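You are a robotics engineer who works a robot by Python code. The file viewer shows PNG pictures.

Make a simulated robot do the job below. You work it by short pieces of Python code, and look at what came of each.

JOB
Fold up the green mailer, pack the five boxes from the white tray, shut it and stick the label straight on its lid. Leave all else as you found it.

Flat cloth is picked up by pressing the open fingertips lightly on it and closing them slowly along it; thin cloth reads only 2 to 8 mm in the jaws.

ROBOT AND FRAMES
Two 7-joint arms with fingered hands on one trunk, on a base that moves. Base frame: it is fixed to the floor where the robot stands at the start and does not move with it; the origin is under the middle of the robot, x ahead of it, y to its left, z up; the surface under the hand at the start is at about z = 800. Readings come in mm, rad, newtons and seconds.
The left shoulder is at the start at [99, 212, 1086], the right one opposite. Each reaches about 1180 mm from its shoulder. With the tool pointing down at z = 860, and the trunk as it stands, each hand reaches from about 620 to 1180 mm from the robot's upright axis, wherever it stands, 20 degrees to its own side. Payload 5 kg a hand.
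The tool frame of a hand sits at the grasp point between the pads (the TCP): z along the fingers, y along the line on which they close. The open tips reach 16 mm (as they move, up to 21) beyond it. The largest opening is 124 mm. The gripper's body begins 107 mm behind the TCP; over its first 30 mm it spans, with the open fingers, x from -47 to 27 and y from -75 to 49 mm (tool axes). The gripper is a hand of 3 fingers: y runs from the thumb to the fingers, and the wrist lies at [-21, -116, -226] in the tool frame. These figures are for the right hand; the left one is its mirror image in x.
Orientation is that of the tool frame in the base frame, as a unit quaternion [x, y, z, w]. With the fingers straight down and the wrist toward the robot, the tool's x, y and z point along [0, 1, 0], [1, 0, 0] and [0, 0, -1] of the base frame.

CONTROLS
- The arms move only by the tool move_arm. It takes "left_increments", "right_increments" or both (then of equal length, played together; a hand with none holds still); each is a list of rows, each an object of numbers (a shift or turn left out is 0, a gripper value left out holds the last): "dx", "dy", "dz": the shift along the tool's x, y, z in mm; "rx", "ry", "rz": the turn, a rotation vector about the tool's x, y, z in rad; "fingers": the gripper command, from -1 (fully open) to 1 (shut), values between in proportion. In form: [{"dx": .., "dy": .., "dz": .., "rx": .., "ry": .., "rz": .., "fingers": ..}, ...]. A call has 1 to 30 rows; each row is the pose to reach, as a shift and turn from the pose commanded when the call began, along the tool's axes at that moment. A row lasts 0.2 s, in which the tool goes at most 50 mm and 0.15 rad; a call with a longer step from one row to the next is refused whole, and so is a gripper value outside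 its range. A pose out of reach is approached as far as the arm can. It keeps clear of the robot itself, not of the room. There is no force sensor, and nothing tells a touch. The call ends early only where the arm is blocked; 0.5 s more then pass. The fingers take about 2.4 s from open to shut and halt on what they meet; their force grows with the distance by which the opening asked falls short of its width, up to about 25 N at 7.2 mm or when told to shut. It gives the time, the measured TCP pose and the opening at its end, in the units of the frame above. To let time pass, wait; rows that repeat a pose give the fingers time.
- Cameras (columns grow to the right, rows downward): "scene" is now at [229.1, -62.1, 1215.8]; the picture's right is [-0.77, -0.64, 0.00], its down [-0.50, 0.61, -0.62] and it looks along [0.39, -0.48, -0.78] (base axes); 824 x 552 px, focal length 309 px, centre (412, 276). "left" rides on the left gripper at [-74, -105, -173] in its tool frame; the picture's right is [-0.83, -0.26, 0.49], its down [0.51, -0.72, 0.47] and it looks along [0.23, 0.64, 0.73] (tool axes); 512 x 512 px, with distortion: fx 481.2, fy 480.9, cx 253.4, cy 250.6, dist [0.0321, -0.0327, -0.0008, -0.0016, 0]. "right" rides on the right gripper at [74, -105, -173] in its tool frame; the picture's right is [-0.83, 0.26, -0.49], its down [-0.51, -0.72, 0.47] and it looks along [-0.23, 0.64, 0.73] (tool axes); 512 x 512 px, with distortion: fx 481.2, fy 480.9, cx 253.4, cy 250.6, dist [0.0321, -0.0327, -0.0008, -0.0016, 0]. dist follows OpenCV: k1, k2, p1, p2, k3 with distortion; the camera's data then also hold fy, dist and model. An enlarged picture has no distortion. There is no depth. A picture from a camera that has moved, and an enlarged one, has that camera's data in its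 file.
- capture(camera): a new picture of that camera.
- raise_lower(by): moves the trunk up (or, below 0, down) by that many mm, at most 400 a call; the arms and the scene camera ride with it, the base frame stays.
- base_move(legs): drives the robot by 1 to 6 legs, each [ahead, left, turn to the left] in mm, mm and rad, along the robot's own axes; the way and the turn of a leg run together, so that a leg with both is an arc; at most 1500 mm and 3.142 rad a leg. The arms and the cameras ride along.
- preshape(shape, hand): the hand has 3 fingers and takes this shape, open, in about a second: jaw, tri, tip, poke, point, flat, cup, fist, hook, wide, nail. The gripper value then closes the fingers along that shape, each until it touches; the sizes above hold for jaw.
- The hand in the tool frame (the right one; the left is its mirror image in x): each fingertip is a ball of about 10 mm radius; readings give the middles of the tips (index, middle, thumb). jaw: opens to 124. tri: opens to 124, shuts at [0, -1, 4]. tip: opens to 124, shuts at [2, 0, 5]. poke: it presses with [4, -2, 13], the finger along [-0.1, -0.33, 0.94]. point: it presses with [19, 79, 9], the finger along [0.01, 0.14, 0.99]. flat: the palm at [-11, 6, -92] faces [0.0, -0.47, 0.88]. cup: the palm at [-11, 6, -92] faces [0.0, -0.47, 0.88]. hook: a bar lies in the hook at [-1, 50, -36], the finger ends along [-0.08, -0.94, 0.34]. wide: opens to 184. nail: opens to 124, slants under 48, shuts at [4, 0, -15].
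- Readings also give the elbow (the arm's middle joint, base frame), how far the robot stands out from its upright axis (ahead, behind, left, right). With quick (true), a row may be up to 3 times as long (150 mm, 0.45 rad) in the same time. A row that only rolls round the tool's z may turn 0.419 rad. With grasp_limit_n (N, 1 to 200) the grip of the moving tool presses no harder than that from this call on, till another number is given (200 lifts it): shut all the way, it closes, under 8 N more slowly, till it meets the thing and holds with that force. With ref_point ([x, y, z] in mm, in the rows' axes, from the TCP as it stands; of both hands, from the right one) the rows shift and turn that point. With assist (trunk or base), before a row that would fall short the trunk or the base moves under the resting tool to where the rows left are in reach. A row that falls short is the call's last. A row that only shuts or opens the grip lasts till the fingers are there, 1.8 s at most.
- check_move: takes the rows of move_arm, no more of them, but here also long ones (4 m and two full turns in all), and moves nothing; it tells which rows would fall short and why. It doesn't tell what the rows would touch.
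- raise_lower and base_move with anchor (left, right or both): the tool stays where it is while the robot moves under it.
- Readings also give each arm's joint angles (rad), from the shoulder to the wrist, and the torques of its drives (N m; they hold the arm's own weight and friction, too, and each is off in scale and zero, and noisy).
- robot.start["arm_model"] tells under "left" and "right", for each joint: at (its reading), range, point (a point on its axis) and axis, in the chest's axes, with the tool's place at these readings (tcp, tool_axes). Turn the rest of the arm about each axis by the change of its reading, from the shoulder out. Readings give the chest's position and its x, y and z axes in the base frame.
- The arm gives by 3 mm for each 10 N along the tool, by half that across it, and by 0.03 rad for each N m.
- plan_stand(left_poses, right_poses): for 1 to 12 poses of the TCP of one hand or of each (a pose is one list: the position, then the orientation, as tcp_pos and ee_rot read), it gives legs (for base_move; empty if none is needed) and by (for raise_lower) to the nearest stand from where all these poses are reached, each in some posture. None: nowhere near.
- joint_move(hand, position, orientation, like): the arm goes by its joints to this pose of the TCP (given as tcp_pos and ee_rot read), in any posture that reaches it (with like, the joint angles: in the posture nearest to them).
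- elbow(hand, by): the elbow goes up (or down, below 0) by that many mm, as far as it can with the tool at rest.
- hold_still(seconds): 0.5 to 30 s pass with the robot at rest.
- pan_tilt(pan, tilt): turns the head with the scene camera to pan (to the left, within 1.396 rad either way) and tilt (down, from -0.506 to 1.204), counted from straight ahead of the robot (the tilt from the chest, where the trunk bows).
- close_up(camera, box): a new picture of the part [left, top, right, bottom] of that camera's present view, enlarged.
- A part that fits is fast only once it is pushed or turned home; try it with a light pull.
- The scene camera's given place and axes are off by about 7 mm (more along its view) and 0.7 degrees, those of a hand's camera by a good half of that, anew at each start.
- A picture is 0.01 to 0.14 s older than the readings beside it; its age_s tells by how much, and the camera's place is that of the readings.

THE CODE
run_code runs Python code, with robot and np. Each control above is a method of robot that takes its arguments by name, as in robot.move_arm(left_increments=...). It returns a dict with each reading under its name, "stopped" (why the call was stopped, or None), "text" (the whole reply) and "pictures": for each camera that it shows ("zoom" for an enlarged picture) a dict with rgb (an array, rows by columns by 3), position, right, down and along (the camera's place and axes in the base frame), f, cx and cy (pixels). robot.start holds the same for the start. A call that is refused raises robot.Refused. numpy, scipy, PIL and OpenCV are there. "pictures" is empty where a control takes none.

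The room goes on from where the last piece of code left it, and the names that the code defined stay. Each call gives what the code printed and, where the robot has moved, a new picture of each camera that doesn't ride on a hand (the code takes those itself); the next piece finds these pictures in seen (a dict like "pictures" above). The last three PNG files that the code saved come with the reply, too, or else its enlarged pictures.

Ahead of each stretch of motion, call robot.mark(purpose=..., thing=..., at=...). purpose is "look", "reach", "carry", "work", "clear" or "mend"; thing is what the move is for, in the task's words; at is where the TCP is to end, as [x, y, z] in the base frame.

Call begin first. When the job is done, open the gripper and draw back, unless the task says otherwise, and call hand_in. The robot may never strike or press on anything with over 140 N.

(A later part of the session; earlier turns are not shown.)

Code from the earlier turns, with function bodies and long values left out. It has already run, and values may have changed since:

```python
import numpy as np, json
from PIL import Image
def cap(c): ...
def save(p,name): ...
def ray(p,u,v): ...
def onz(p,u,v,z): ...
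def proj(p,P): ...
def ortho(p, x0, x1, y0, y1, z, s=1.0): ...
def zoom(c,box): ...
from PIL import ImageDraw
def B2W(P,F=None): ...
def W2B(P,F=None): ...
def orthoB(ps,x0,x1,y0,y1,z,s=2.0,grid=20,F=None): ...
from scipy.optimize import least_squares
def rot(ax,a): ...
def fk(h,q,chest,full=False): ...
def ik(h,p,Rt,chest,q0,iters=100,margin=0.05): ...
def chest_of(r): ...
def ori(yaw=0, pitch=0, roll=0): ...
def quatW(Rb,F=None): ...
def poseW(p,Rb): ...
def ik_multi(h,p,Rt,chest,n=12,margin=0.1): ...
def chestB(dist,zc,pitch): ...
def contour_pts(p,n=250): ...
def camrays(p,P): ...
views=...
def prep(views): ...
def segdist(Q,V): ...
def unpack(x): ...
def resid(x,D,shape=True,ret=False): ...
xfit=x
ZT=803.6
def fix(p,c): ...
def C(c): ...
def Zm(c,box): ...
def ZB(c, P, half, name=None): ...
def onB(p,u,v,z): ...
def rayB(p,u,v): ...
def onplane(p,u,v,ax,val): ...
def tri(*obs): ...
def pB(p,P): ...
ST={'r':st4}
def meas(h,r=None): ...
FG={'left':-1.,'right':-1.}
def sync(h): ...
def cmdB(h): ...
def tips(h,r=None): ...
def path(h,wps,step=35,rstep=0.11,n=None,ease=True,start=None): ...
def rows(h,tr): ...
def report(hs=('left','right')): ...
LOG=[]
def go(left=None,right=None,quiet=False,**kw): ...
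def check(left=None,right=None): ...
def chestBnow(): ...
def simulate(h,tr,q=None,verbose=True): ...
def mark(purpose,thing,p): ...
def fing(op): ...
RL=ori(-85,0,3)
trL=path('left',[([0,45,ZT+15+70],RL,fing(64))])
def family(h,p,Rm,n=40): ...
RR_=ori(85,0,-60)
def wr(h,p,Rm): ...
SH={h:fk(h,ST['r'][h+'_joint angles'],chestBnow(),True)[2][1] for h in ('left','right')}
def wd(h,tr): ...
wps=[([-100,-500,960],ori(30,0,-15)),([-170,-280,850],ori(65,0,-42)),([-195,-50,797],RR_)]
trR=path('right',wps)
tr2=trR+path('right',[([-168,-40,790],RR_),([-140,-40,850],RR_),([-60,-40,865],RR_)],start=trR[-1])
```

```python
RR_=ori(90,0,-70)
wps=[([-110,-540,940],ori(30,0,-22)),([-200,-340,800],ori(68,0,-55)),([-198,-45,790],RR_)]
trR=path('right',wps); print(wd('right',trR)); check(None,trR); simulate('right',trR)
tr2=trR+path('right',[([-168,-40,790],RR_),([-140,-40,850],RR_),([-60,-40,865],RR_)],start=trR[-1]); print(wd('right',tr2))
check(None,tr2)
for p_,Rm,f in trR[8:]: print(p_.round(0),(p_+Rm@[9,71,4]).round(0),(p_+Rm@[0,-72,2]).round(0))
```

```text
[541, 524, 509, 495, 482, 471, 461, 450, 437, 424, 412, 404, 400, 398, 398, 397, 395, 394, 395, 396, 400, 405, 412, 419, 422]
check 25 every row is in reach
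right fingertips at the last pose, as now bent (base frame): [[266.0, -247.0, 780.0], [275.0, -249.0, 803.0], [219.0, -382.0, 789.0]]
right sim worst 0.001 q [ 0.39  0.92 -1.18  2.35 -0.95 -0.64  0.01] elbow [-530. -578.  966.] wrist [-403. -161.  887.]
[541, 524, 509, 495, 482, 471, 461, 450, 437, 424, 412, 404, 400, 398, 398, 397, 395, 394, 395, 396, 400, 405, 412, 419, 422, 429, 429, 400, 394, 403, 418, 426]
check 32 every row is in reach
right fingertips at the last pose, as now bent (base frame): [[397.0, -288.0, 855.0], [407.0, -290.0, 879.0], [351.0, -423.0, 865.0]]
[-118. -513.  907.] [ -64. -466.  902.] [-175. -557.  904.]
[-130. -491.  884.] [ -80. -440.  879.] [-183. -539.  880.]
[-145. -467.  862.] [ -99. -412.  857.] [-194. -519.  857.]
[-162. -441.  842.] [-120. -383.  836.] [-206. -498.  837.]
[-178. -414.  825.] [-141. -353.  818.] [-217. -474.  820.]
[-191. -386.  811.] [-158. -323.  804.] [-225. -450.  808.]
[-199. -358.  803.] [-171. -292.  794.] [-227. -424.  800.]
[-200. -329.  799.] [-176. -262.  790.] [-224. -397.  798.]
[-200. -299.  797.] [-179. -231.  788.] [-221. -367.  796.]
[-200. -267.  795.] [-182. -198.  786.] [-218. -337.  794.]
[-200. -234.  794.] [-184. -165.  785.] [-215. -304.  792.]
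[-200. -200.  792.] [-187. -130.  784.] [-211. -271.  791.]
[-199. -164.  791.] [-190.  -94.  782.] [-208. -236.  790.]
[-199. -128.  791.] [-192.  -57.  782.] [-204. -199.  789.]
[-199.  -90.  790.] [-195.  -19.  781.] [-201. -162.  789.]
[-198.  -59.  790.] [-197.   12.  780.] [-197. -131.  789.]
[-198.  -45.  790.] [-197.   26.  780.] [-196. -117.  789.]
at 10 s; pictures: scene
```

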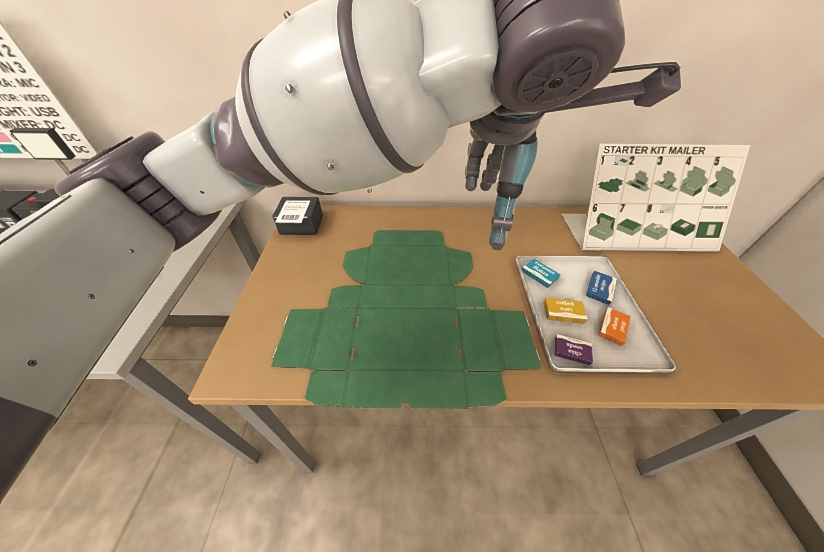

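```python
wps=[([-135,-540,945],ori(30,0,-22)),([-222,-350,800],ori(70,0,-55)),([-203,-45,785],RR_)]
trR=path('right',wps,step=42,rstep=0.125); print(wd('right',trR)); rr=check(None,trR)
print([ (p_+Rm@[9,71,4]).round(0).tolist() for p_,Rm,f in trR[7:16]])
assert 'every row' in rr['text']
mark('reach','front wall of the green mailer',[-203,-45,785])
r=robot.preshape(shape='nail',hand='right'); ST['r']=r; print(r['right_fingertips'],r['right_opening'])
save(C('right'),'r0.png')
trL=path('left',[([0,45,ZT+15+60],RL,fing(64))],n=len(trR))
go(trL,trR)
pl5=C('left'); pr5=C('right'); ps5=C('scene'); st5=ST['r']
save(pl5,'l.png'); save(pr5,'r.png')
```

```text
[538, 516, 495, 476, 459, 444, 428, 414, 403, 397, 395, 396, 398, 398, 396, 395, 395, 398, 403, 411, 421, 425]
check 22 every row is in reach
right fingertips at the last pose, as now bent (base frame): [[261.0, -245.0, 775.0], [270.0, -247.0, 798.0], [214.0, -381.0, 784.0]]
[[-100.0, -457.0, 897.0], [-120.0, -429.0, 872.0], [-141.0, -400.0, 848.0], [-162.0, -370.0, 827.0], [-180.0, -338.0, 809.0], [-194.0, -306.0, 796.0], [-200.0, -273.0, 789.0], [-203.0, -238.0, 786.0], [-205.0, -201.0, 784.0]]
[[1.3, 71.0, 3.2], [-13.1, -3.7, -51.5], [0.1, -71.4, 2.3]] 116.3
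L tcp [  1.5  44.2 877.3] err [ 1.5 -0.8 -1.3] rot err [-0.003 -0.003  0.002] open 63.0 elbow [-220.  540. 1160.]
   tips [[-3.2, 1.5, 872.2], [20.0, 5.2, 873.0], [-1.9, 86.6, 874.6]] q [1.595, 0.846, -1.503, 1.963, 1.489, -0.852, -0.475]
R tcp [-203.6  -45.3  785.2] err [-0.6 -0.3  0.2] rot err [-0.004 -0.001 -0.004] open 116.3 elbow [-498. -584.  978.]
   tips [[-200.7, 25.7, 782.6], [-252.5, -49.2, 817.6], [-201.7, -116.7, 784.6]] q [0.503, 0.939, -1.328, 2.344, -0.998, -0.714, 0.091]
at 18 s; pictures: scene, r0.png, l.png, r.png
```

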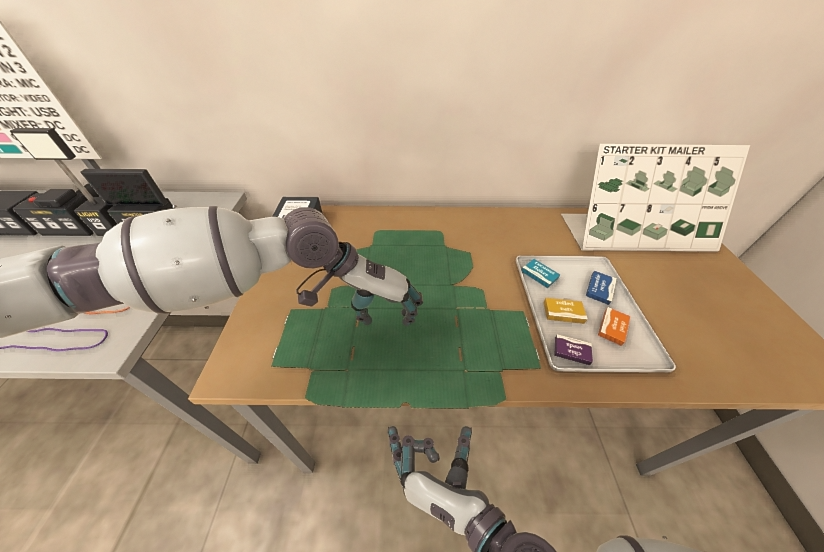

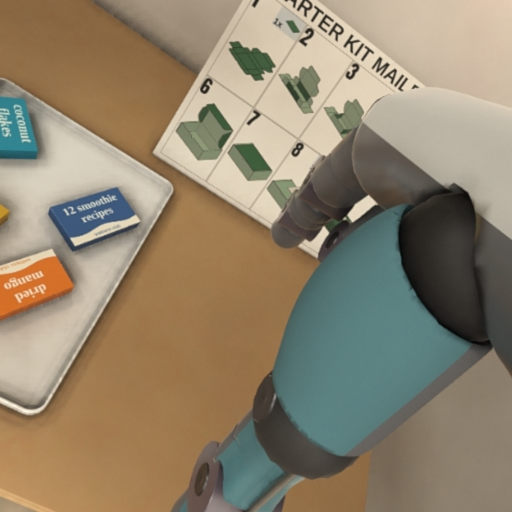

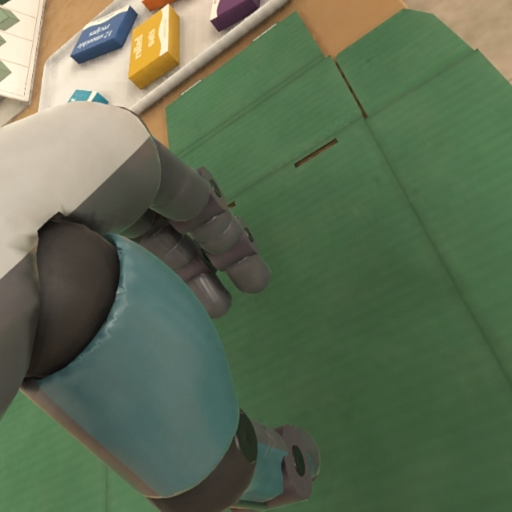

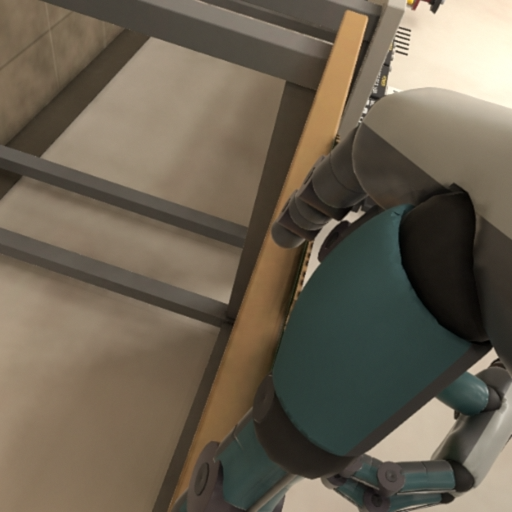

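```python
ZL5=[zoom('left',[150,0,340,190]),zoom('left',[310,0,512,200])]
zr=Zm('scene',[365,405,535,552]); zl=Zm('scene',[285,205,445,335])
def drawtips(p,hs=('left','right'),name=None):
    im=Image.fromarray(p['rgb']); d=ImageDraw.Draw(im)
    for h in hs:
        for t in tips(h):
            W=B2W(t); dist=(W-p['position'])@p['along']
            if dist<=0: continue
            u,v=proj(p,W)[0]; rr=10*p['f']/dist; d.ellipse([u-rr,v-rr,u+rr,v+rr],outline=(255,0,0))
    if name: im.save(name)
    return im
drawtips(zr,name='z1.png'); drawtips(zl,name='z2.png')
views2=[v for i,v in enumerate(views) if i!=14]+[('left',1,z) for z in ZL5]
D=prep(views2)
RS=1.5; s=least_squares(resid,xfit,args=(D,),max_nfev=25); x=s.x
cam,bl,g1,sc,dv=unpack(x); print(s.cost,cam.round(2),bl.round(2),np.degrees(bl[3]/100),g1.round(2),sc)
cov=np.linalg.inv(s.jac.T@s.jac); print(np.sqrt(np.diag(cov))[:26].round(2))
out,Qs,V=resid(x,D,ret=True); print([ (v['c'],round(float(np.median(np.abs(o)))/0.3,2)) for v,o in zip(D,out)])
save(orthoB([pl5]+[fix(z,'left') for z in ZL5],-190,100,-320,100,ZT,2.4,grid=10),'o.png')
```

```text
487.55373086316024 [[ 2.93  6.53  5.48 -0.45  0.33 -0.28]
 [-4.19 -1.59  4.63 -0.28  0.09  0.26]
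 [ 0.85  3.94  0.35 -0.06  0.04 -0.05]] [ 444.02 -336.83  801.73  -33.8 ] -19.363109033940308 [0.31 0.55 0.03] -0.013619420491660655
[0.48 0.49 0.31 0.03 0.03 0.02 0.62 0.72 0.71 0.07 0.07 0.08 1.66 1.39
 1.28 0.18 0.21 0.16 0.35 0.24 0.62 0.05 0.3  0.32 0.52 0.  ]
[('scene', 0.37), ('scene', 0.37), ('scene', 0.43), ('scene', 0.63), ('scene', 0.59), ('left', 0.27), ('right', 0.26), ('scene', 0.42), ('scene', 0.49), ('scene', 0.38), ('scene', 0.35), ('scene', 0.44), ('scene', 0.37), ('left', 0.41), ('scene', 0.31), ('left', 0.55), ('left', 2.62)]
at 22 s; pictures: z1.png, z2.png, o.png
```

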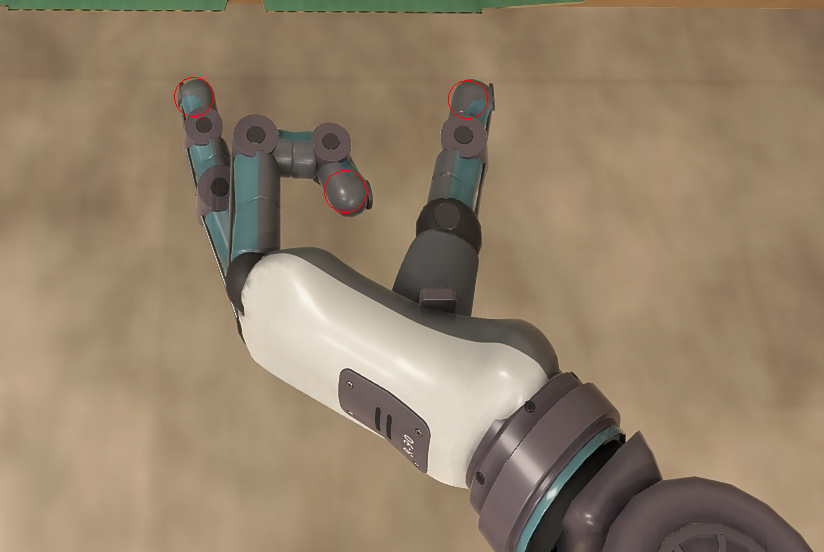

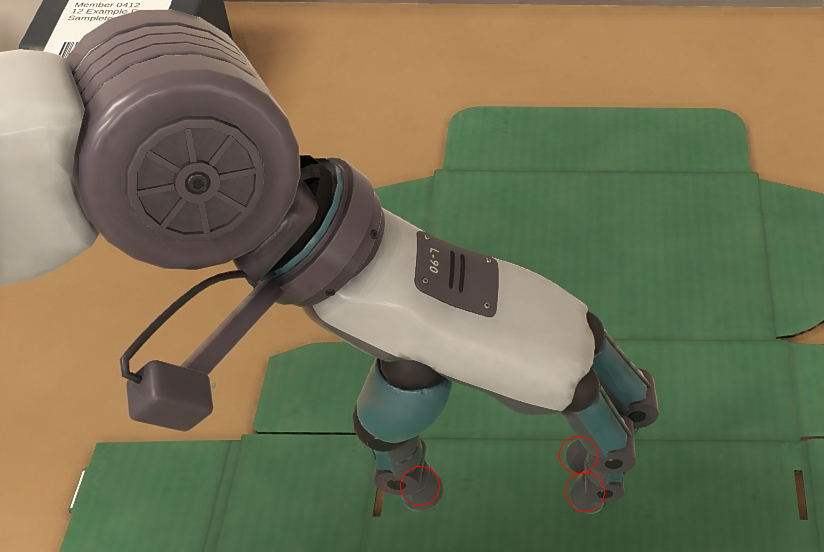

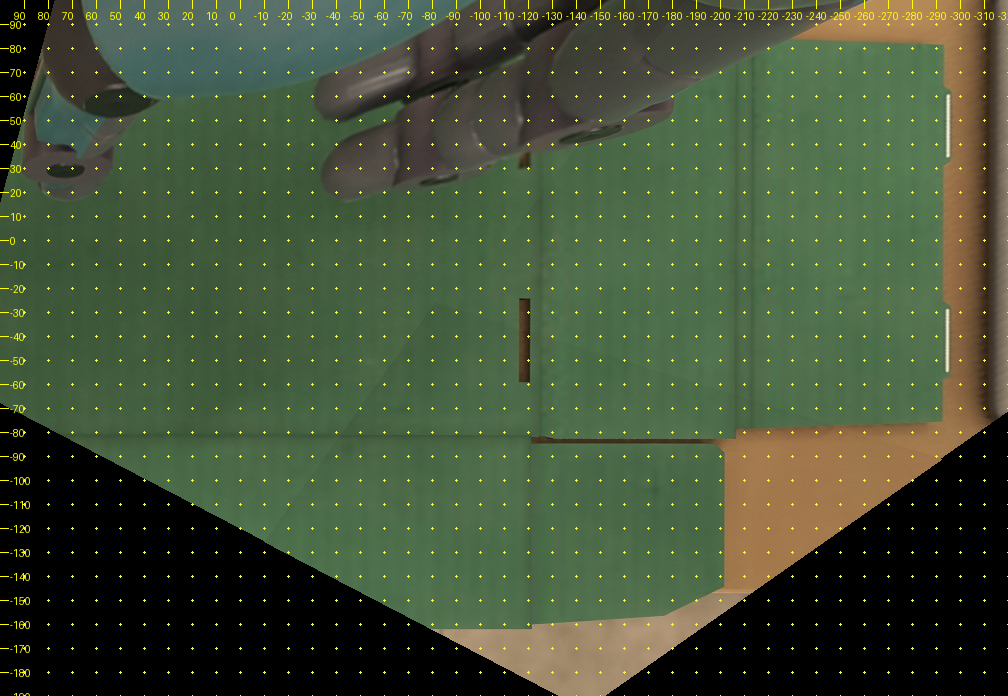

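```python
xfit=x; CAM=cam.copy(); BX=dict(o=bl[:2].copy(),a=bl[3]/100); ZT=801.7; V1=V.copy(); print(V.round(1).tolist())
BX0=dict(BX)
RL=ori(-85,1.5,3)
mark('reach','base panel and front wall of the green mailer',[0,45,ZT+11])
trL=path('left',[([0,45,ZT+24],RL)],step=22,ease=False)+[(np.array([0,45,ZT+z_]),RL,FG['left']) for z_ in (18,14,11)]
trR=path('right',[([-166,-45,786],RR_)],n=len(trL))
go(trL,trR)
print(ST['r']['left_joint torques'],st5['left_joint torques'])
drawtips(Zm('scene',[365,370,505,470]),name='z1.png')
save(C('right'),'r.png')
```

```text
[[-164.2, 10.7], [-164.5, 124.8], [-162.6, 125.2], [-158.7, 179.1], [-146.9, 204.7], [-89.5, 204.9], [-85.3, 195.9], [-84.9, 209.0], [-81.0, 209.2], [-77.6, 295.2], [-60.7, 295.5], [-57.8, 296.9], [-29.2, 296.9], [-26.6, 295.5], [26.8, 295.6], [29.8, 296.9], [58.0, 296.9], [60.6, 295.8], [79.0, 295.3], [82.0, 209.8], [85.7, 209.1], [87.1, 199.3], [90.9, 204.8], [148.0, 204.9], [160.1, 179.5], [163.8, 126.5], [168.1, 117.9], [172.8, 134.5], [184.2, 151.2], [205.4, 169.5], [237.7, 189.1], [299.0, 189.0], [324.2, 117.8], [332.8, 117.2], [332.2, 112.6], [386.5, 112.5], [397.3, 108.3], [404.5, 100.1], [405.8, 88.8], [405.8, -0.0]]
L tcp [  1.5  43.2 819.1] err [ 1.5 -1.8  6.4] rot err [0.019 0.001 0.004] open 63.6 elbow [-228.  532. 1135.]
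   tips [[-3.1, 0.4, 814.2], [20.0, 4.1, 815.0], [-2.0, 85.5, 816.2]] q [1.527, 0.824, -1.531, 1.897, 1.461, -0.785, -0.532]
R tcp [-166.9  -45.3  786. ] err [-0.9 -0.3  0. ] rot err [-0.001  0.001 -0.004] open 116.3 elbow [-477. -580.  978.]
   tips [[-164.0, 25.7, 783.6], [-215.7, -49.2, 818.4], [-165.0, -116.7, 785.2]] q [0.579, 0.93, -1.316, 2.311, -0.909, -0.684, 0.084]
[25.75, 6.07, 8.59, 5.09, -0.21, 0.22, -0.2] [33.41, 4.16, 16.06, 6.01, 0.24, 1.14, 0.1]
at 25 s; pictures: scene, z1.png, r.png
```

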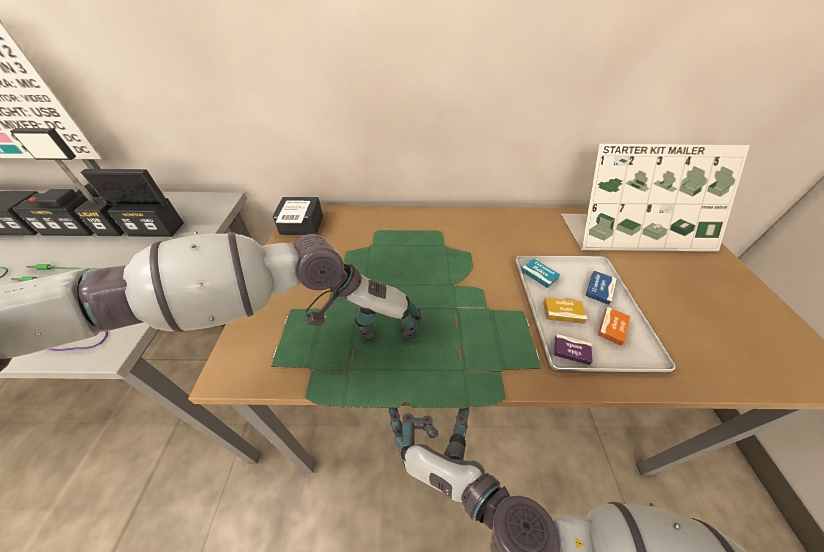

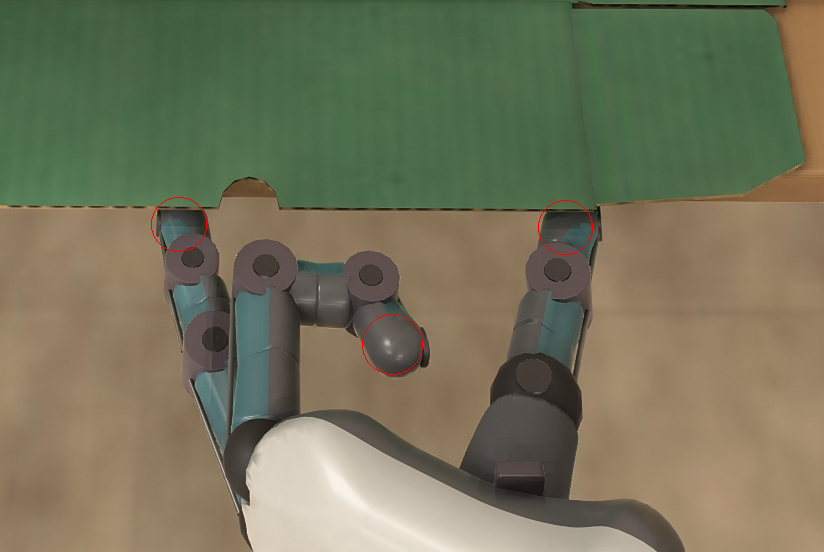

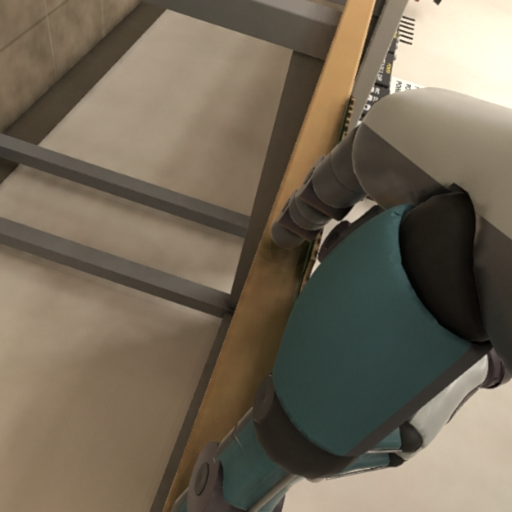

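```python
HF=np.array([-84.5,ZT-0.8])
def fw(th,rho=64,off=12.5):
    t=np.radians(th); return np.array([HF[0]-rho*np.cos(t)-off*np.sin(t),-45,HF[1]+rho*np.sin(t)-off*np.cos(t)])
toff=np.array([2.4,0,-1.6])
pts=[np.array([-163.5,-45,797]),np.array([-162.5,-45,807]),np.array([-158,-45,815])]+[fw(30,67)]+[fw(t) for t in (45,60,75,90,105)]
mark('work','front wall of the green mailer',pts[-1]-toff)
tr=path('right',[(p_-toff,RR_) for p_ in pts],step=12)
go(None,tr)
ZB('scene',[-60,0,840],150,'z1.png')
mark('clear','front wall of the green mailer',[-140,-60,868])
go(None,path('right',[([-140,-60,868],RR_)],step=25))
z=ZB('scene',[-60,0,840],150,'z2.png'); save(C('left'),'l.png')
```

```text
R tcp [-83.5 -45.9 869.1] err [-1.1 -0.9  1.5] rot err [-0.001  0.001  0.006] open 110.2 elbow [-406. -587. 1006.]
   tips [[-78.4, 15.3, 866.6], [-132.4, -50.3, 901.5], [-81.0, -117.2, 868.3]] q [0.819, 0.948, -1.283, 2.381, -0.518, -0.702, -0.089]
R tcp [-140.2  -61.7  869.7] err [-0.2 -1.7  1.7] rot err [-0.002  0.001 -0.002] open 110.7 elbow [-446. -605. 1013.]
   tips [[-135.5, 2.1, 866.9], [-189.0, -65.8, 902.1], [-138.2, -133.1, 869.0]] q [0.702, 1.009, -1.29, 2.466, -0.661, -0.737, -0.045]
at 33 s; pictures: scene, z1.png, z2.png, l.png
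```

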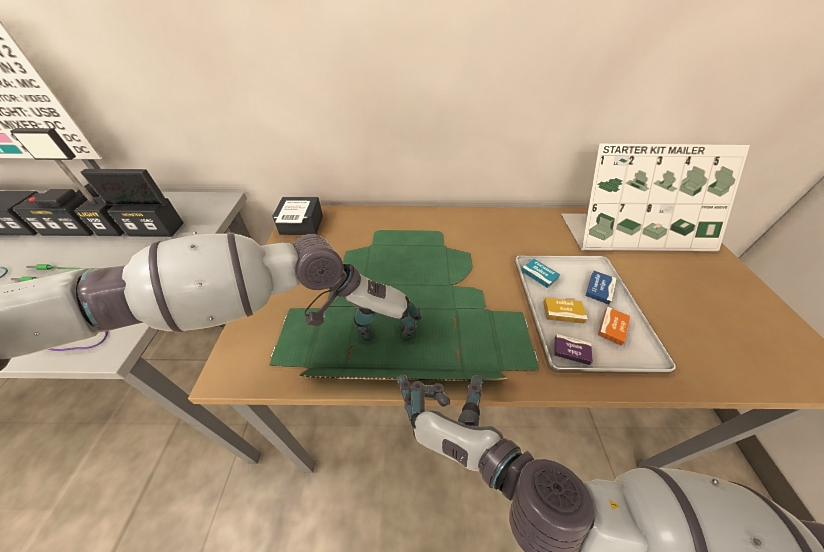

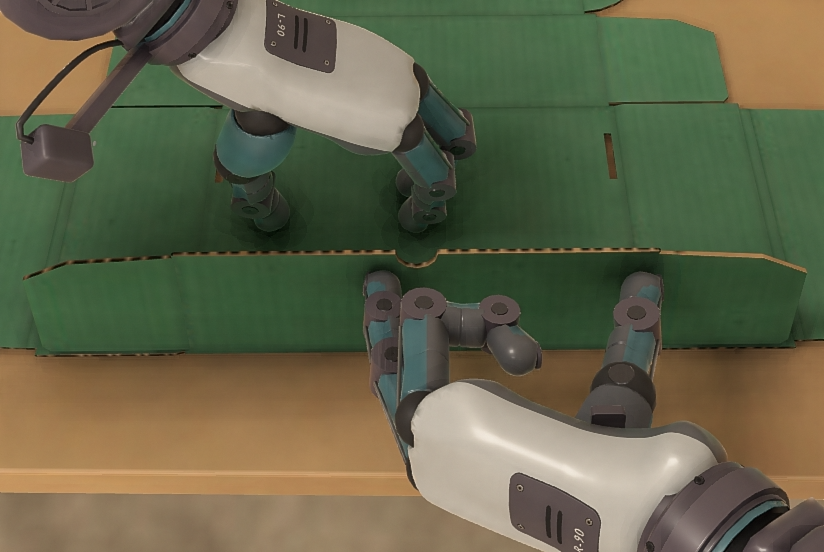

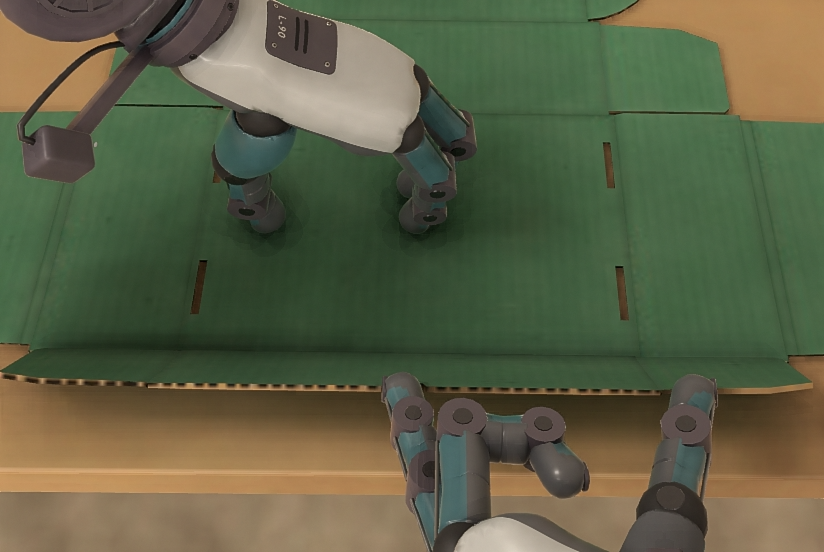

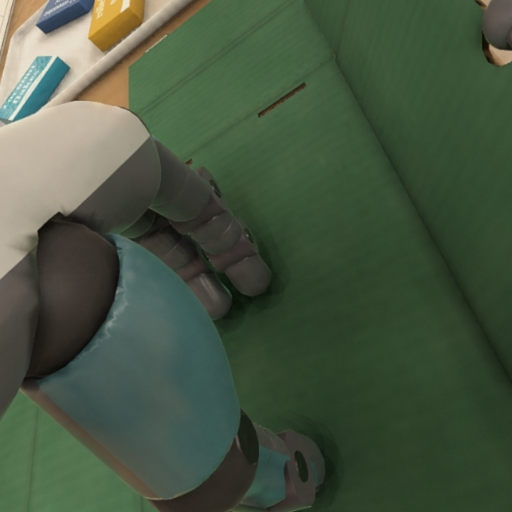

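```python
def ang_on(p,u,v,o,ax,e0,e1,rho):
    # angle of a point at radius rho about the hinge (o,ax); angle measured from e0 toward e1
    c,d=rayB(p,u,v); a=np.array([(c-o)@e0,(c-o)@e1]); b=np.array([d@e0,d@e1])
    A=b@b;Bq=2*a@b;Cq=a@a-rho**2;disc=Bq*Bq-4*A*Cq
    ts=[(-Bq-s*np.sqrt(max(disc,0)))/(2*A) for s in (1,-1)]
    return [(round(float(np.degrees(np.arctan2(*(a+t*b)[::-1]))),1),(c+t*d).round(1).tolist()) for t in ts],disc>=0
ex,ey,ez=np.eye(3)
for uv in [(148,384),(300,386),(560,390),(660,391)]: print(ang_on(z,*uv,np.array([-84.5,0,ZT]),ey,-ex,ez,80))
report()
pz=ZB('scene',[60,0,802],280)
save(orthoB(pz,-190,420,-320,320,ZT,2.0,grid=20),'o.png')
save(C('right'),'r.png')
```

```text
([(52.8, [-132.9, 129.2, 865.4]), (-103.7, [-65.6, 164.2, 724.0])], np.True_)
([(52.4, [-133.3, 55.0, 865.1]), (-103.2, [-66.2, 71.3, 723.8])], np.True_)
([(51.6, [-134.1, -71.9, 864.4]), (-102.3, [-67.5, -87.4, 723.5])], np.True_)
([(51.5, [-134.3, -120.7, 864.3]), (-102.1, [-67.7, -148.4, 723.5])], np.True_)
L tcp [  2.4  43.5 819.7] err [ 2.4 -1.5  7. ] rot err [ 0.017 -0.002 -0.002] open 64.9 elbow [-223.  536. 1136.]
   tips [[-2.7, 1.5, 814.7], [20.8, 4.4, 815.7], [-0.6, 87.7, 815.5]] q [1.529, 0.822, -1.529, 1.895, 1.461, -0.787, -0.538]
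R tcp [-140.2  -61.7  869.7] err [-0.2 -1.7  1.7] rot err [-0.002  0.001 -0.002] open 110.7 elbow [-446. -605. 1013.]
   tips [[-135.5, 2.1, 866.9], [-189.0, -65.8, 902.1], [-138.2, -133.1, 869.0]] q [0.702, 1.009, -1.29, 2.466, -0.661, -0.737, -0.045]
at 33 s; pictures: o.png, r.png
```

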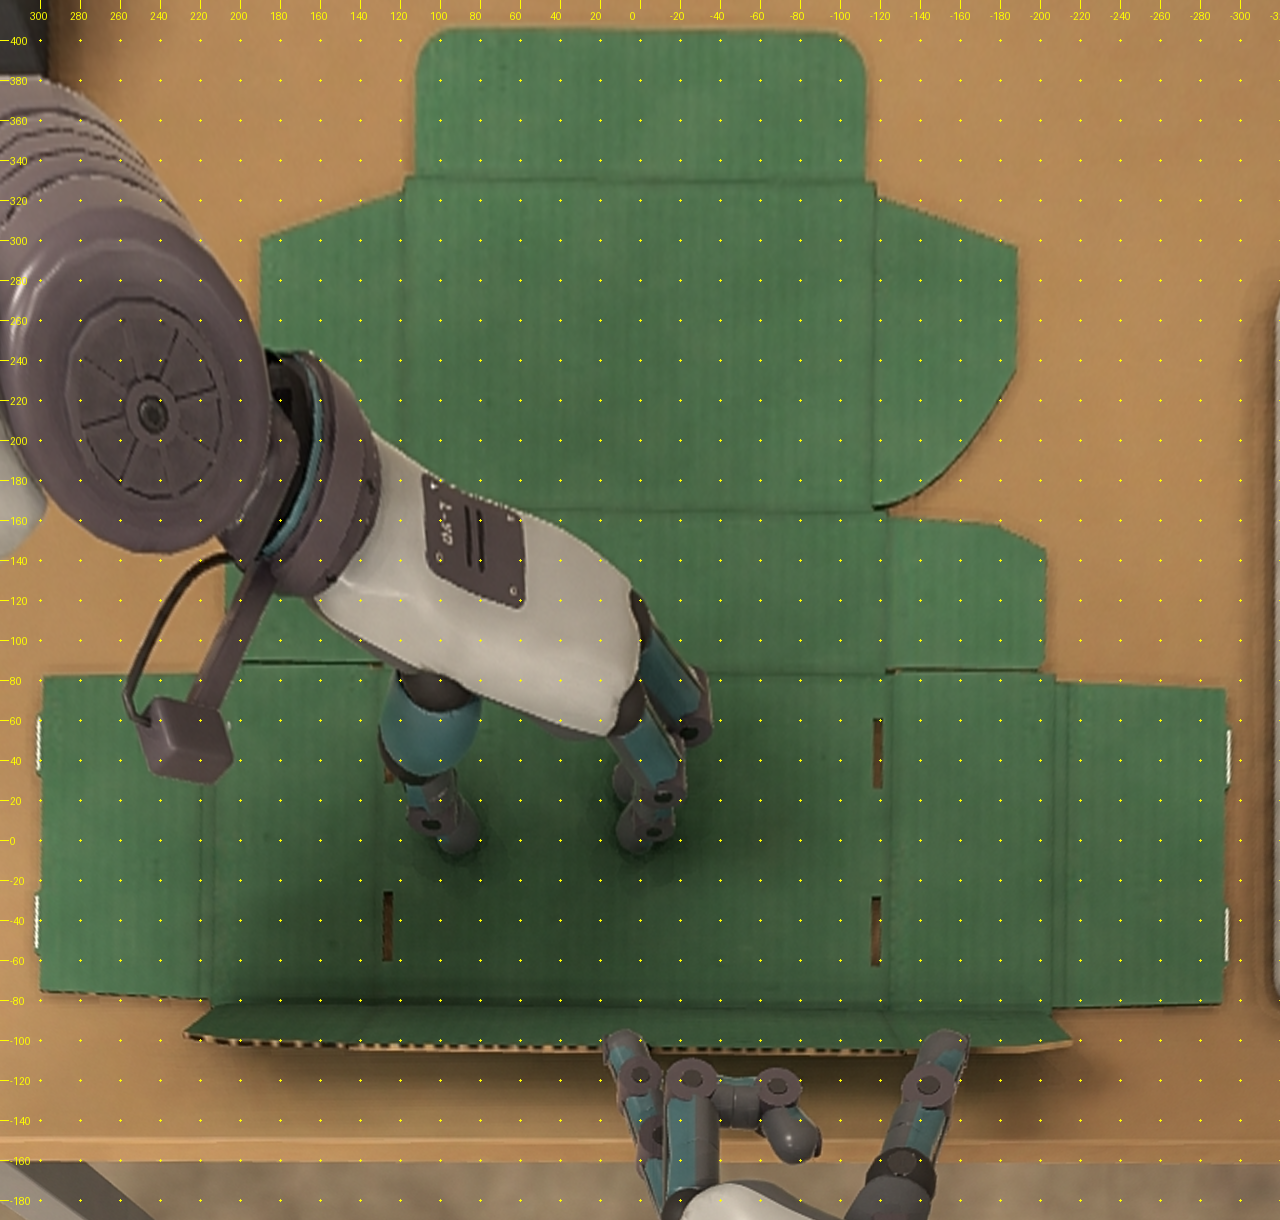

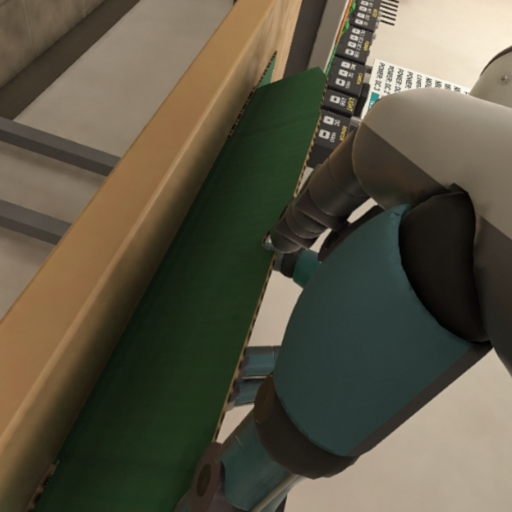

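```python
def pol(th,rad,y=-45): 
    t=np.radians(th); return np.array([HF[0]-rad*np.cos(t),y,HF[1]+rad*np.sin(t)])
mark('clear','front wall of the green mailer',pol(35,100)-toff)
RR2=ori(90,0,-74)
trR=path('right',[(pol(51,99,-60)-toff,RR2),(pol(33,100,-45)-toff,RR2)],step=10)
print(wd('right',trR))
p0=cmdB('left')[0]
trL=[(p0,RL,FG['left'])]*2+path('left',[([2,45,ZT+27],RL),([32,45,ZT+27],RL),([35,45,ZT+12],RL)],step=12)
rr=check(trL,trR)
if 'every row' in rr['text']:
    go(trL,trR)
    z=ZB('scene',[-60,0,840],150,'z2.png'); save(C('right'),'r.png')
```

```text
[371, 369, 368, 368, 372, 378, 382]
check 9 every row is in reach
left fingertips at the last pose, as now bent (base frame): [[476.0, -345.0, 809.0], [498.0, -351.0, 810.0], [505.0, -263.0, 809.0]]
right fingertips at the last pose, as now bent (base frame): [[295.0, -259.0, 856.0], [219.0, -310.0, 885.0], [246.0, -393.0, 857.0]]
L tcp [ 37.1  44.1 819.8] err [ 2.1 -0.9  6.1] rot err [0.014 0.004 0.004] open 63.5 elbow [-215.  519. 1133.]
   tips [[32.1, 1.4, 814.2], [55.7, 5.1, 815.8], [33.5, 87.8, 816.2]] q [1.539, 0.785, -1.515, 1.805, 1.531, -0.798, -0.611]
R tcp [-169.8  -45.4  856.8] err [ 1.  -0.4 -0.2] rot err [ 0.002 -0.002 -0.001] open 116.7 elbow [-468. -592.  991.]
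   tips [[-166.5, 24.8, 854.7], [-220.9, -49.6, 885.5], [-167.5, -117.8, 856.8]] q [0.609, 0.965, -1.316, 2.443, -0.88, -0.75, -0.007]
at 38 s; pictures: scene, z2.png, r.png
```

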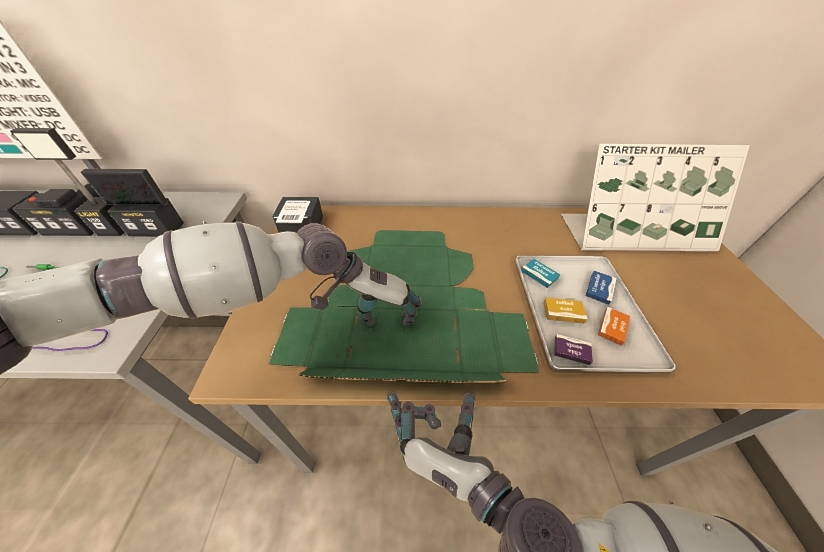

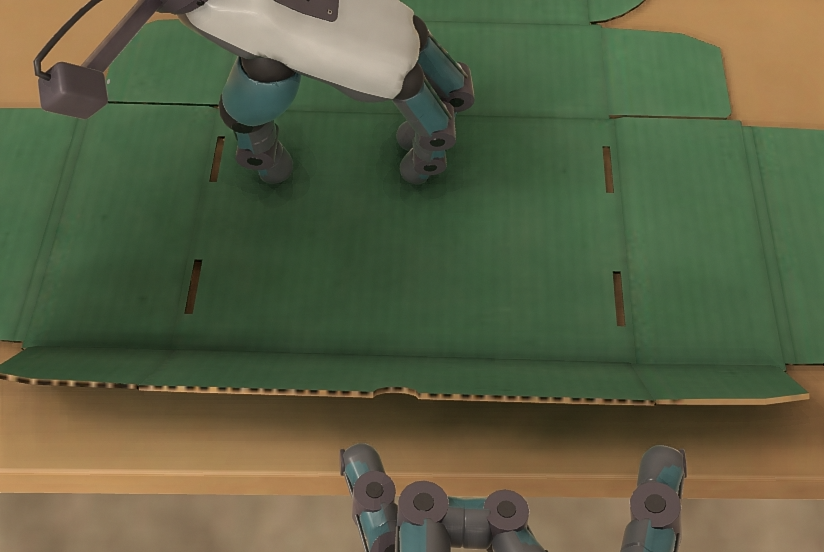

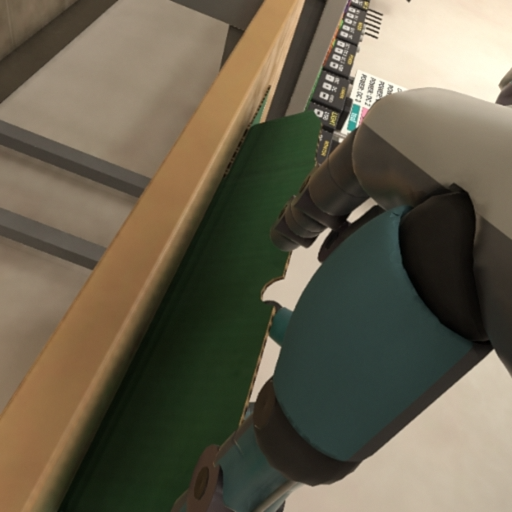

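```python
def locate(zs,keep=lambda Q:np.ones(len(Q),bool),update=True):
    global BX
    Ws=[]
    for z_ in zs:
        P=contour_pts(z_,400); Ws.append(np.array([onz(z_,u,v,ZT) for u,v in P]))
    W=np.vstack(Ws); W=W[keep(W2B(W))]
    def res(x_):
        Q=W2B(W,dict(o=x_[:2],a=x_[2]/200))[:,:2]; Q[:,1]=np.abs(Q[:,1]); return segdist(Q,V1)
    x_=np.r_[BX['o'],BX['a']*200]
    for fs in (5,1): s=least_squares(res,x_,loss='cauchy',f_scale=fs); x_=s.x
    F=dict(o=x_[:2],a=x_[2]/200)
    print('shift',W2B(np.r_[F['o'],0])[:2].round(1),'turn',round(float(np.degrees(F['a']-BX['a'])),2),'med',round(float(np.median(np.abs(res(x_)))),2),len(W),'| from start',W2B(np.r_[F['o'],0],BX0)[:2].round(1),round(float(np.degrees(F['a']-BX0['a'])),2))
    if update: BX=F
zs=[ZB('scene',[0,230,802],110),ZB('scene',[30,-230,802],130),ZB('scene',[280,-60,802],140)]
locate(zs,lambda Q:Q[:,0]>-83)
for uv in [(140,388),(300,392),(560,400),(654,402)]: print(ang_on(z,*uv,np.array([-84.5,0,ZT]),ey,-ex,ez,80)[0][0])
def rollat(th): return np.interp(th,[40,90,150],[-72,-66,-48])
def fwp(th,rho=62):
    Rm=ori(90,0,rollat(th)); return (fw(th,rho)-Rm@np.array([0.6,0,2.7]),Rm)
wps=[fwp(t) for t in (45,60,75,90,105,120,135,150)]
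tr=path('right',wps,step=16); print(wd('right',tr))
rr=check(None,tr)
if 'every row' in rr['text']:
    mark('work','front wall of the green mailer',wps[-1][0])
    go(None,tr+[tr[-1]]*2)
    z1=ZB('scene',[-60,0,840],150,'z1.png')
    print([ang_on(z1,*uv,np.array([-84.5,0,ZT]),ey,-ex,ez,80)[0][0] for uv in [(300,200)]])
```

```text
shift [-1.8  4.8] turn -1.38 med 0.21 1001 | from start [-1.8  4.8] -1.38
(50.8, [-135.1, 124.0, 863.7])
(51.0, [-134.8, 46.1, 863.9])
(51.0, [-134.9, -79.9, 863.8])
(51.2, [-134.6, -125.3, 864.1])
[392, 403, 405, 396, 393, 395, 399, 409, 423, 437, 443]
check 11 every row is in reach
right fingertips at the last pose, as now bent (base frame): [[419.0, -296.0, 842.0], [359.0, -352.0, 893.0], [368.0, -429.0, 844.0]]
R tcp [-40.9 -44.3 849.7] err [-2.3  0.7  4.7] rot err [ 0.005 -0.003  0.005] open 124.1 elbow [-315. -588. 1044.]
   tips [[-38.7, 27.8, 849.0], [-74.3, -48.9, 897.9], [-39.5, -116.9, 847.5]] q [1.094, 0.913, -1.333, 2.304, 0.157, -0.757, -0.192]
[(146.7, [-16.2, 66.6, 846.6])]
at 46 s; pictures: scene, z1.png
```

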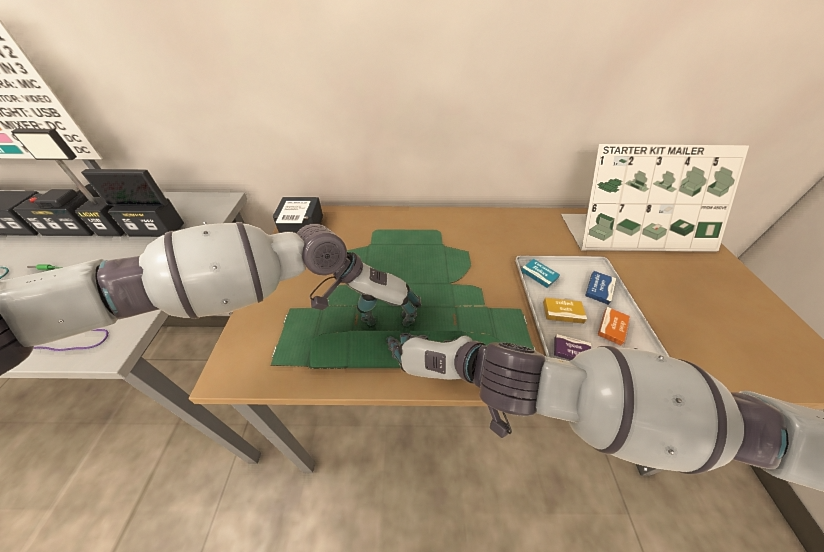

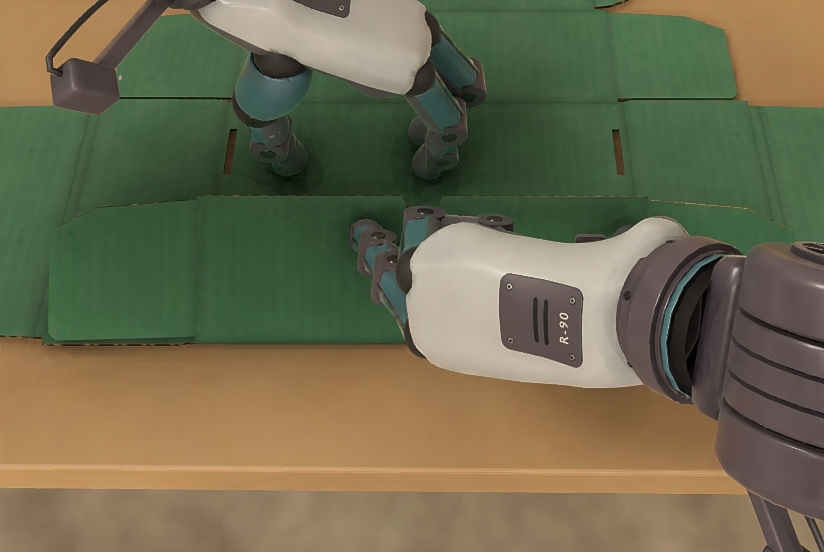

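```python
print(ST['r']['right_joint torques'],LOG[-2]['right_joint torques'],LOG[-4]['right_joint torques'])
wps=[fwp(t,58) for t in (130,110,90,62)]
tr=path('right',wps,step=22)
mark('clear','front wall of the green mailer',wps[-1][0])
go(None,tr); print(ST['r']['right_joint torques'])
z=ZB('scene',[-60,0,840],150,'z1.png'); save(C('right'),'r.png')
zs=[ZB('scene',[0,230,802],110),ZB('scene',[60,-230,802],130),ZB('scene',[280,-60,802],140)]
locate(zs,lambda Q:Q[:,0]>-40)
```

```text
[23.54, 11.54, 10.86, 7.9, -1.33, 0.44, 0.06] [10.84, 15.5, 4.29, 16.44, -1.35, 0.48, 0.08] [18.44, 15.89, 9.88, 12.88, -1.85, -0.22, -0.03]
R tcp [-123.2  -45.7  848. ] err [ 1.9 -0.7  0.2] rot err [ 0.004 -0.003  0.   ] open 124.1 elbow [-415. -596.  984.]
   tips [[-120.5, 25.2, 846.9], [-171.8, -50.0, 880.8], [-121.8, -119.0, 847.4]] q [0.717, 0.923, -1.306, 2.402, -0.656, -0.764, -0.058]
[14.71, 14.6, 5.87, 15.02, -1.23, 0.75, 0.05]
shift [ 6.5 -1.6] turn 1.78 med 0.21 680 | from start [4.6 3.1] 0.4
at 48 s; pictures: scene, z1.png, r.png
```

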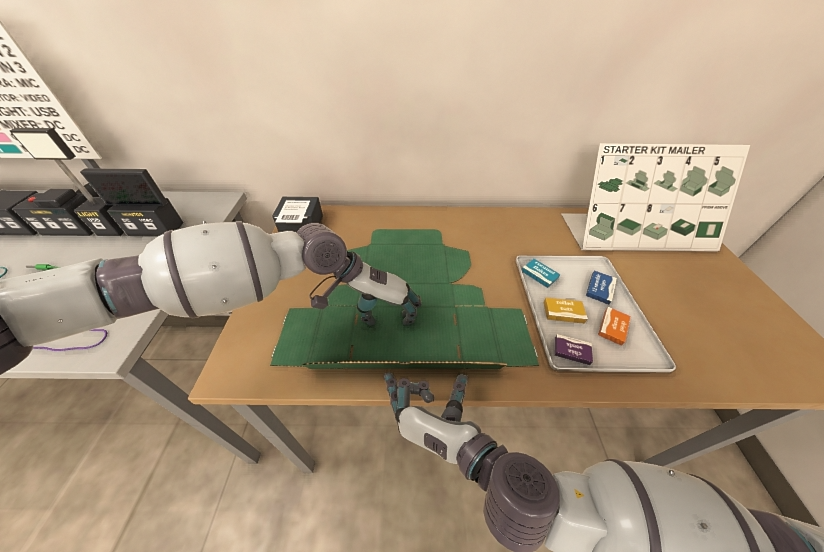

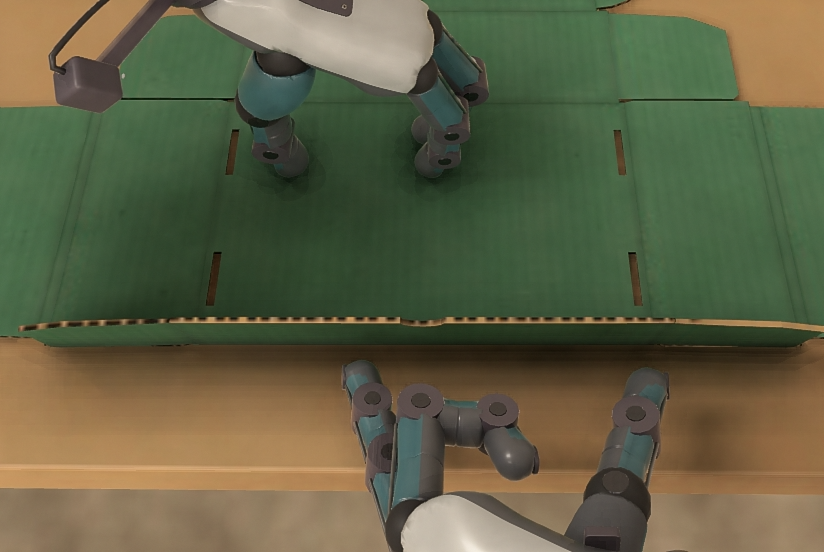

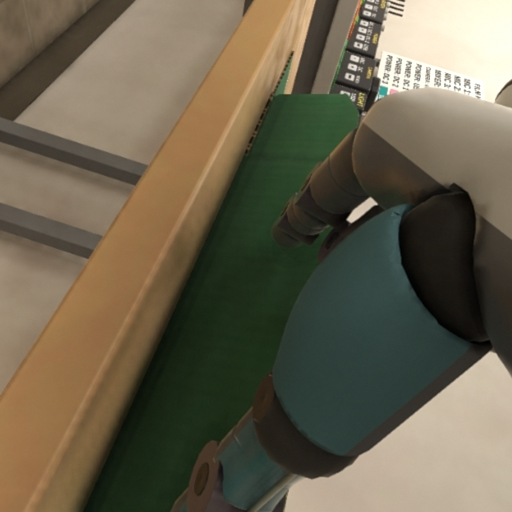

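```python
print([ang_on(z,*uv,np.array([-84.5,0,ZT]),ey,-ex,ez,80)[0][0] for uv in [(175,320),(300,320),(560,321),(670,321)]])
print([ang_on(z1,*uv,np.array([-84.5,0,ZT]),ey,-ex,ez,80)[0][0] for uv in [(200,196),(300,196),(560,197),(640,198)]])
for r_ in LOG:
    print(r_['time_s'],r_['right_joint angles'],r_['right_joint torques'],r_['right_opening'], r_['right_fingertips'][0],r_['right_fingertips'][2])
report()
save(ZB('scene',[-84,-150,840],60),'z1.png'); save(ZB('scene',[-84,150,840],60),'z2.png')
```

```text
[(70.9, [-110.7, 121.9, 877.3]), (70.9, [-110.7, 60.1, 877.3]), (70.6, [-111.1, -68.8, 877.2]), (70.6, [-111.1, -123.5, 877.2])]
[(146.3, [-17.7, 125.7, 846.2]), (146.3, [-17.7, 69.1, 846.3]), (143.9, [-19.8, -77.8, 848.8]), (139.5, [-23.7, -122.0, 853.7])]
16.7 [0.503, 0.939, -1.328, 2.344, -0.998, -0.714, 0.091] [9.14, 15.58, 2.92, 17.4, -1.2, 0.42, 0.1] 116.3 [1.3, 71.0, 3.2] [0.1, -71.4, 2.3]
23.8 [0.579, 0.93, -1.316, 2.311, -0.909, -0.684, 0.084] [10.74, 14.68, 3.9, 15.68, -1.21, 0.45, 0.07] 116.3 [1.3, 71.0, 3.2] [0.1, -71.4, 2.3]
29.1 [0.819, 0.948, -1.283, 2.381, -0.518, -0.702, -0.089] [18.44, 15.89, 9.88, 12.88, -1.85, -0.22, -0.03] 110.2 [0.4, 61.1, 6.0] [0.1, -71.4, 2.3]
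31.7 [0.702, 1.009, -1.29, 2.466, -0.661, -0.737, -0.045] [13.58, 14.75, 5.49, 16.19, -1.37, 1.17, 0.14] 110.7 [0.9, 63.9, 5.2] [0.1, -71.4, 2.3]
35.5 [0.609, 0.965, -1.316, 2.443, -0.88, -0.75, -0.007] [10.84, 15.5, 4.29, 16.44, -1.35, 0.48, 0.08] 116.7 [1.3, 70.2, 3.7] [-0.7, -72.4, 2.2]
46.4 [1.094, 0.913, -1.333, 2.304, 0.157, -0.757, -0.192] [23.54, 11.54, 10.86, 7.9, -1.33, 0.44, 0.06] 124.1 [-0.9, 72.1, 2.7] [0.7, -72.6, 2.0]
48.1 [0.717, 0.923, -1.306, 2.402, -0.656, -0.764, -0.058] [14.71, 14.6, 5.87, 15.02, -1.23, 0.75, 0.05] 124.1 [0.4, 70.9, 3.0] [-0.2, -73.3, 1.4]
L tcp [ 36.2  40.1 820.6] err [ 5.5 -1.6  6.9] rot err [ 0.013 -0.003 -0.002] open 63.9 elbow [-211.  517. 1132.]
   tips [[30.0, -2.6, 817.4], [54.2, 0.8, 816.8], [33.1, 82.5, 816.0]] q [1.543, 0.784, -1.515, 1.801, 1.532, -0.799, -0.621]
R tcp [-131.   -40.1  848. ] err [ 1.9 -0.7  0.2] rot err [ 0.004 -0.003  0.   ] open 124.1 elbow [-440. -581.  984.]
   tips [[-126.1, 30.7, 846.9], [-179.7, -42.9, 880.8], [-131.9, -113.4, 847.4]] q [0.717, 0.923, -1.306, 2.402, -0.656, -0.764, -0.058]
at 48 s; pictures: z1.png, z2.png
```

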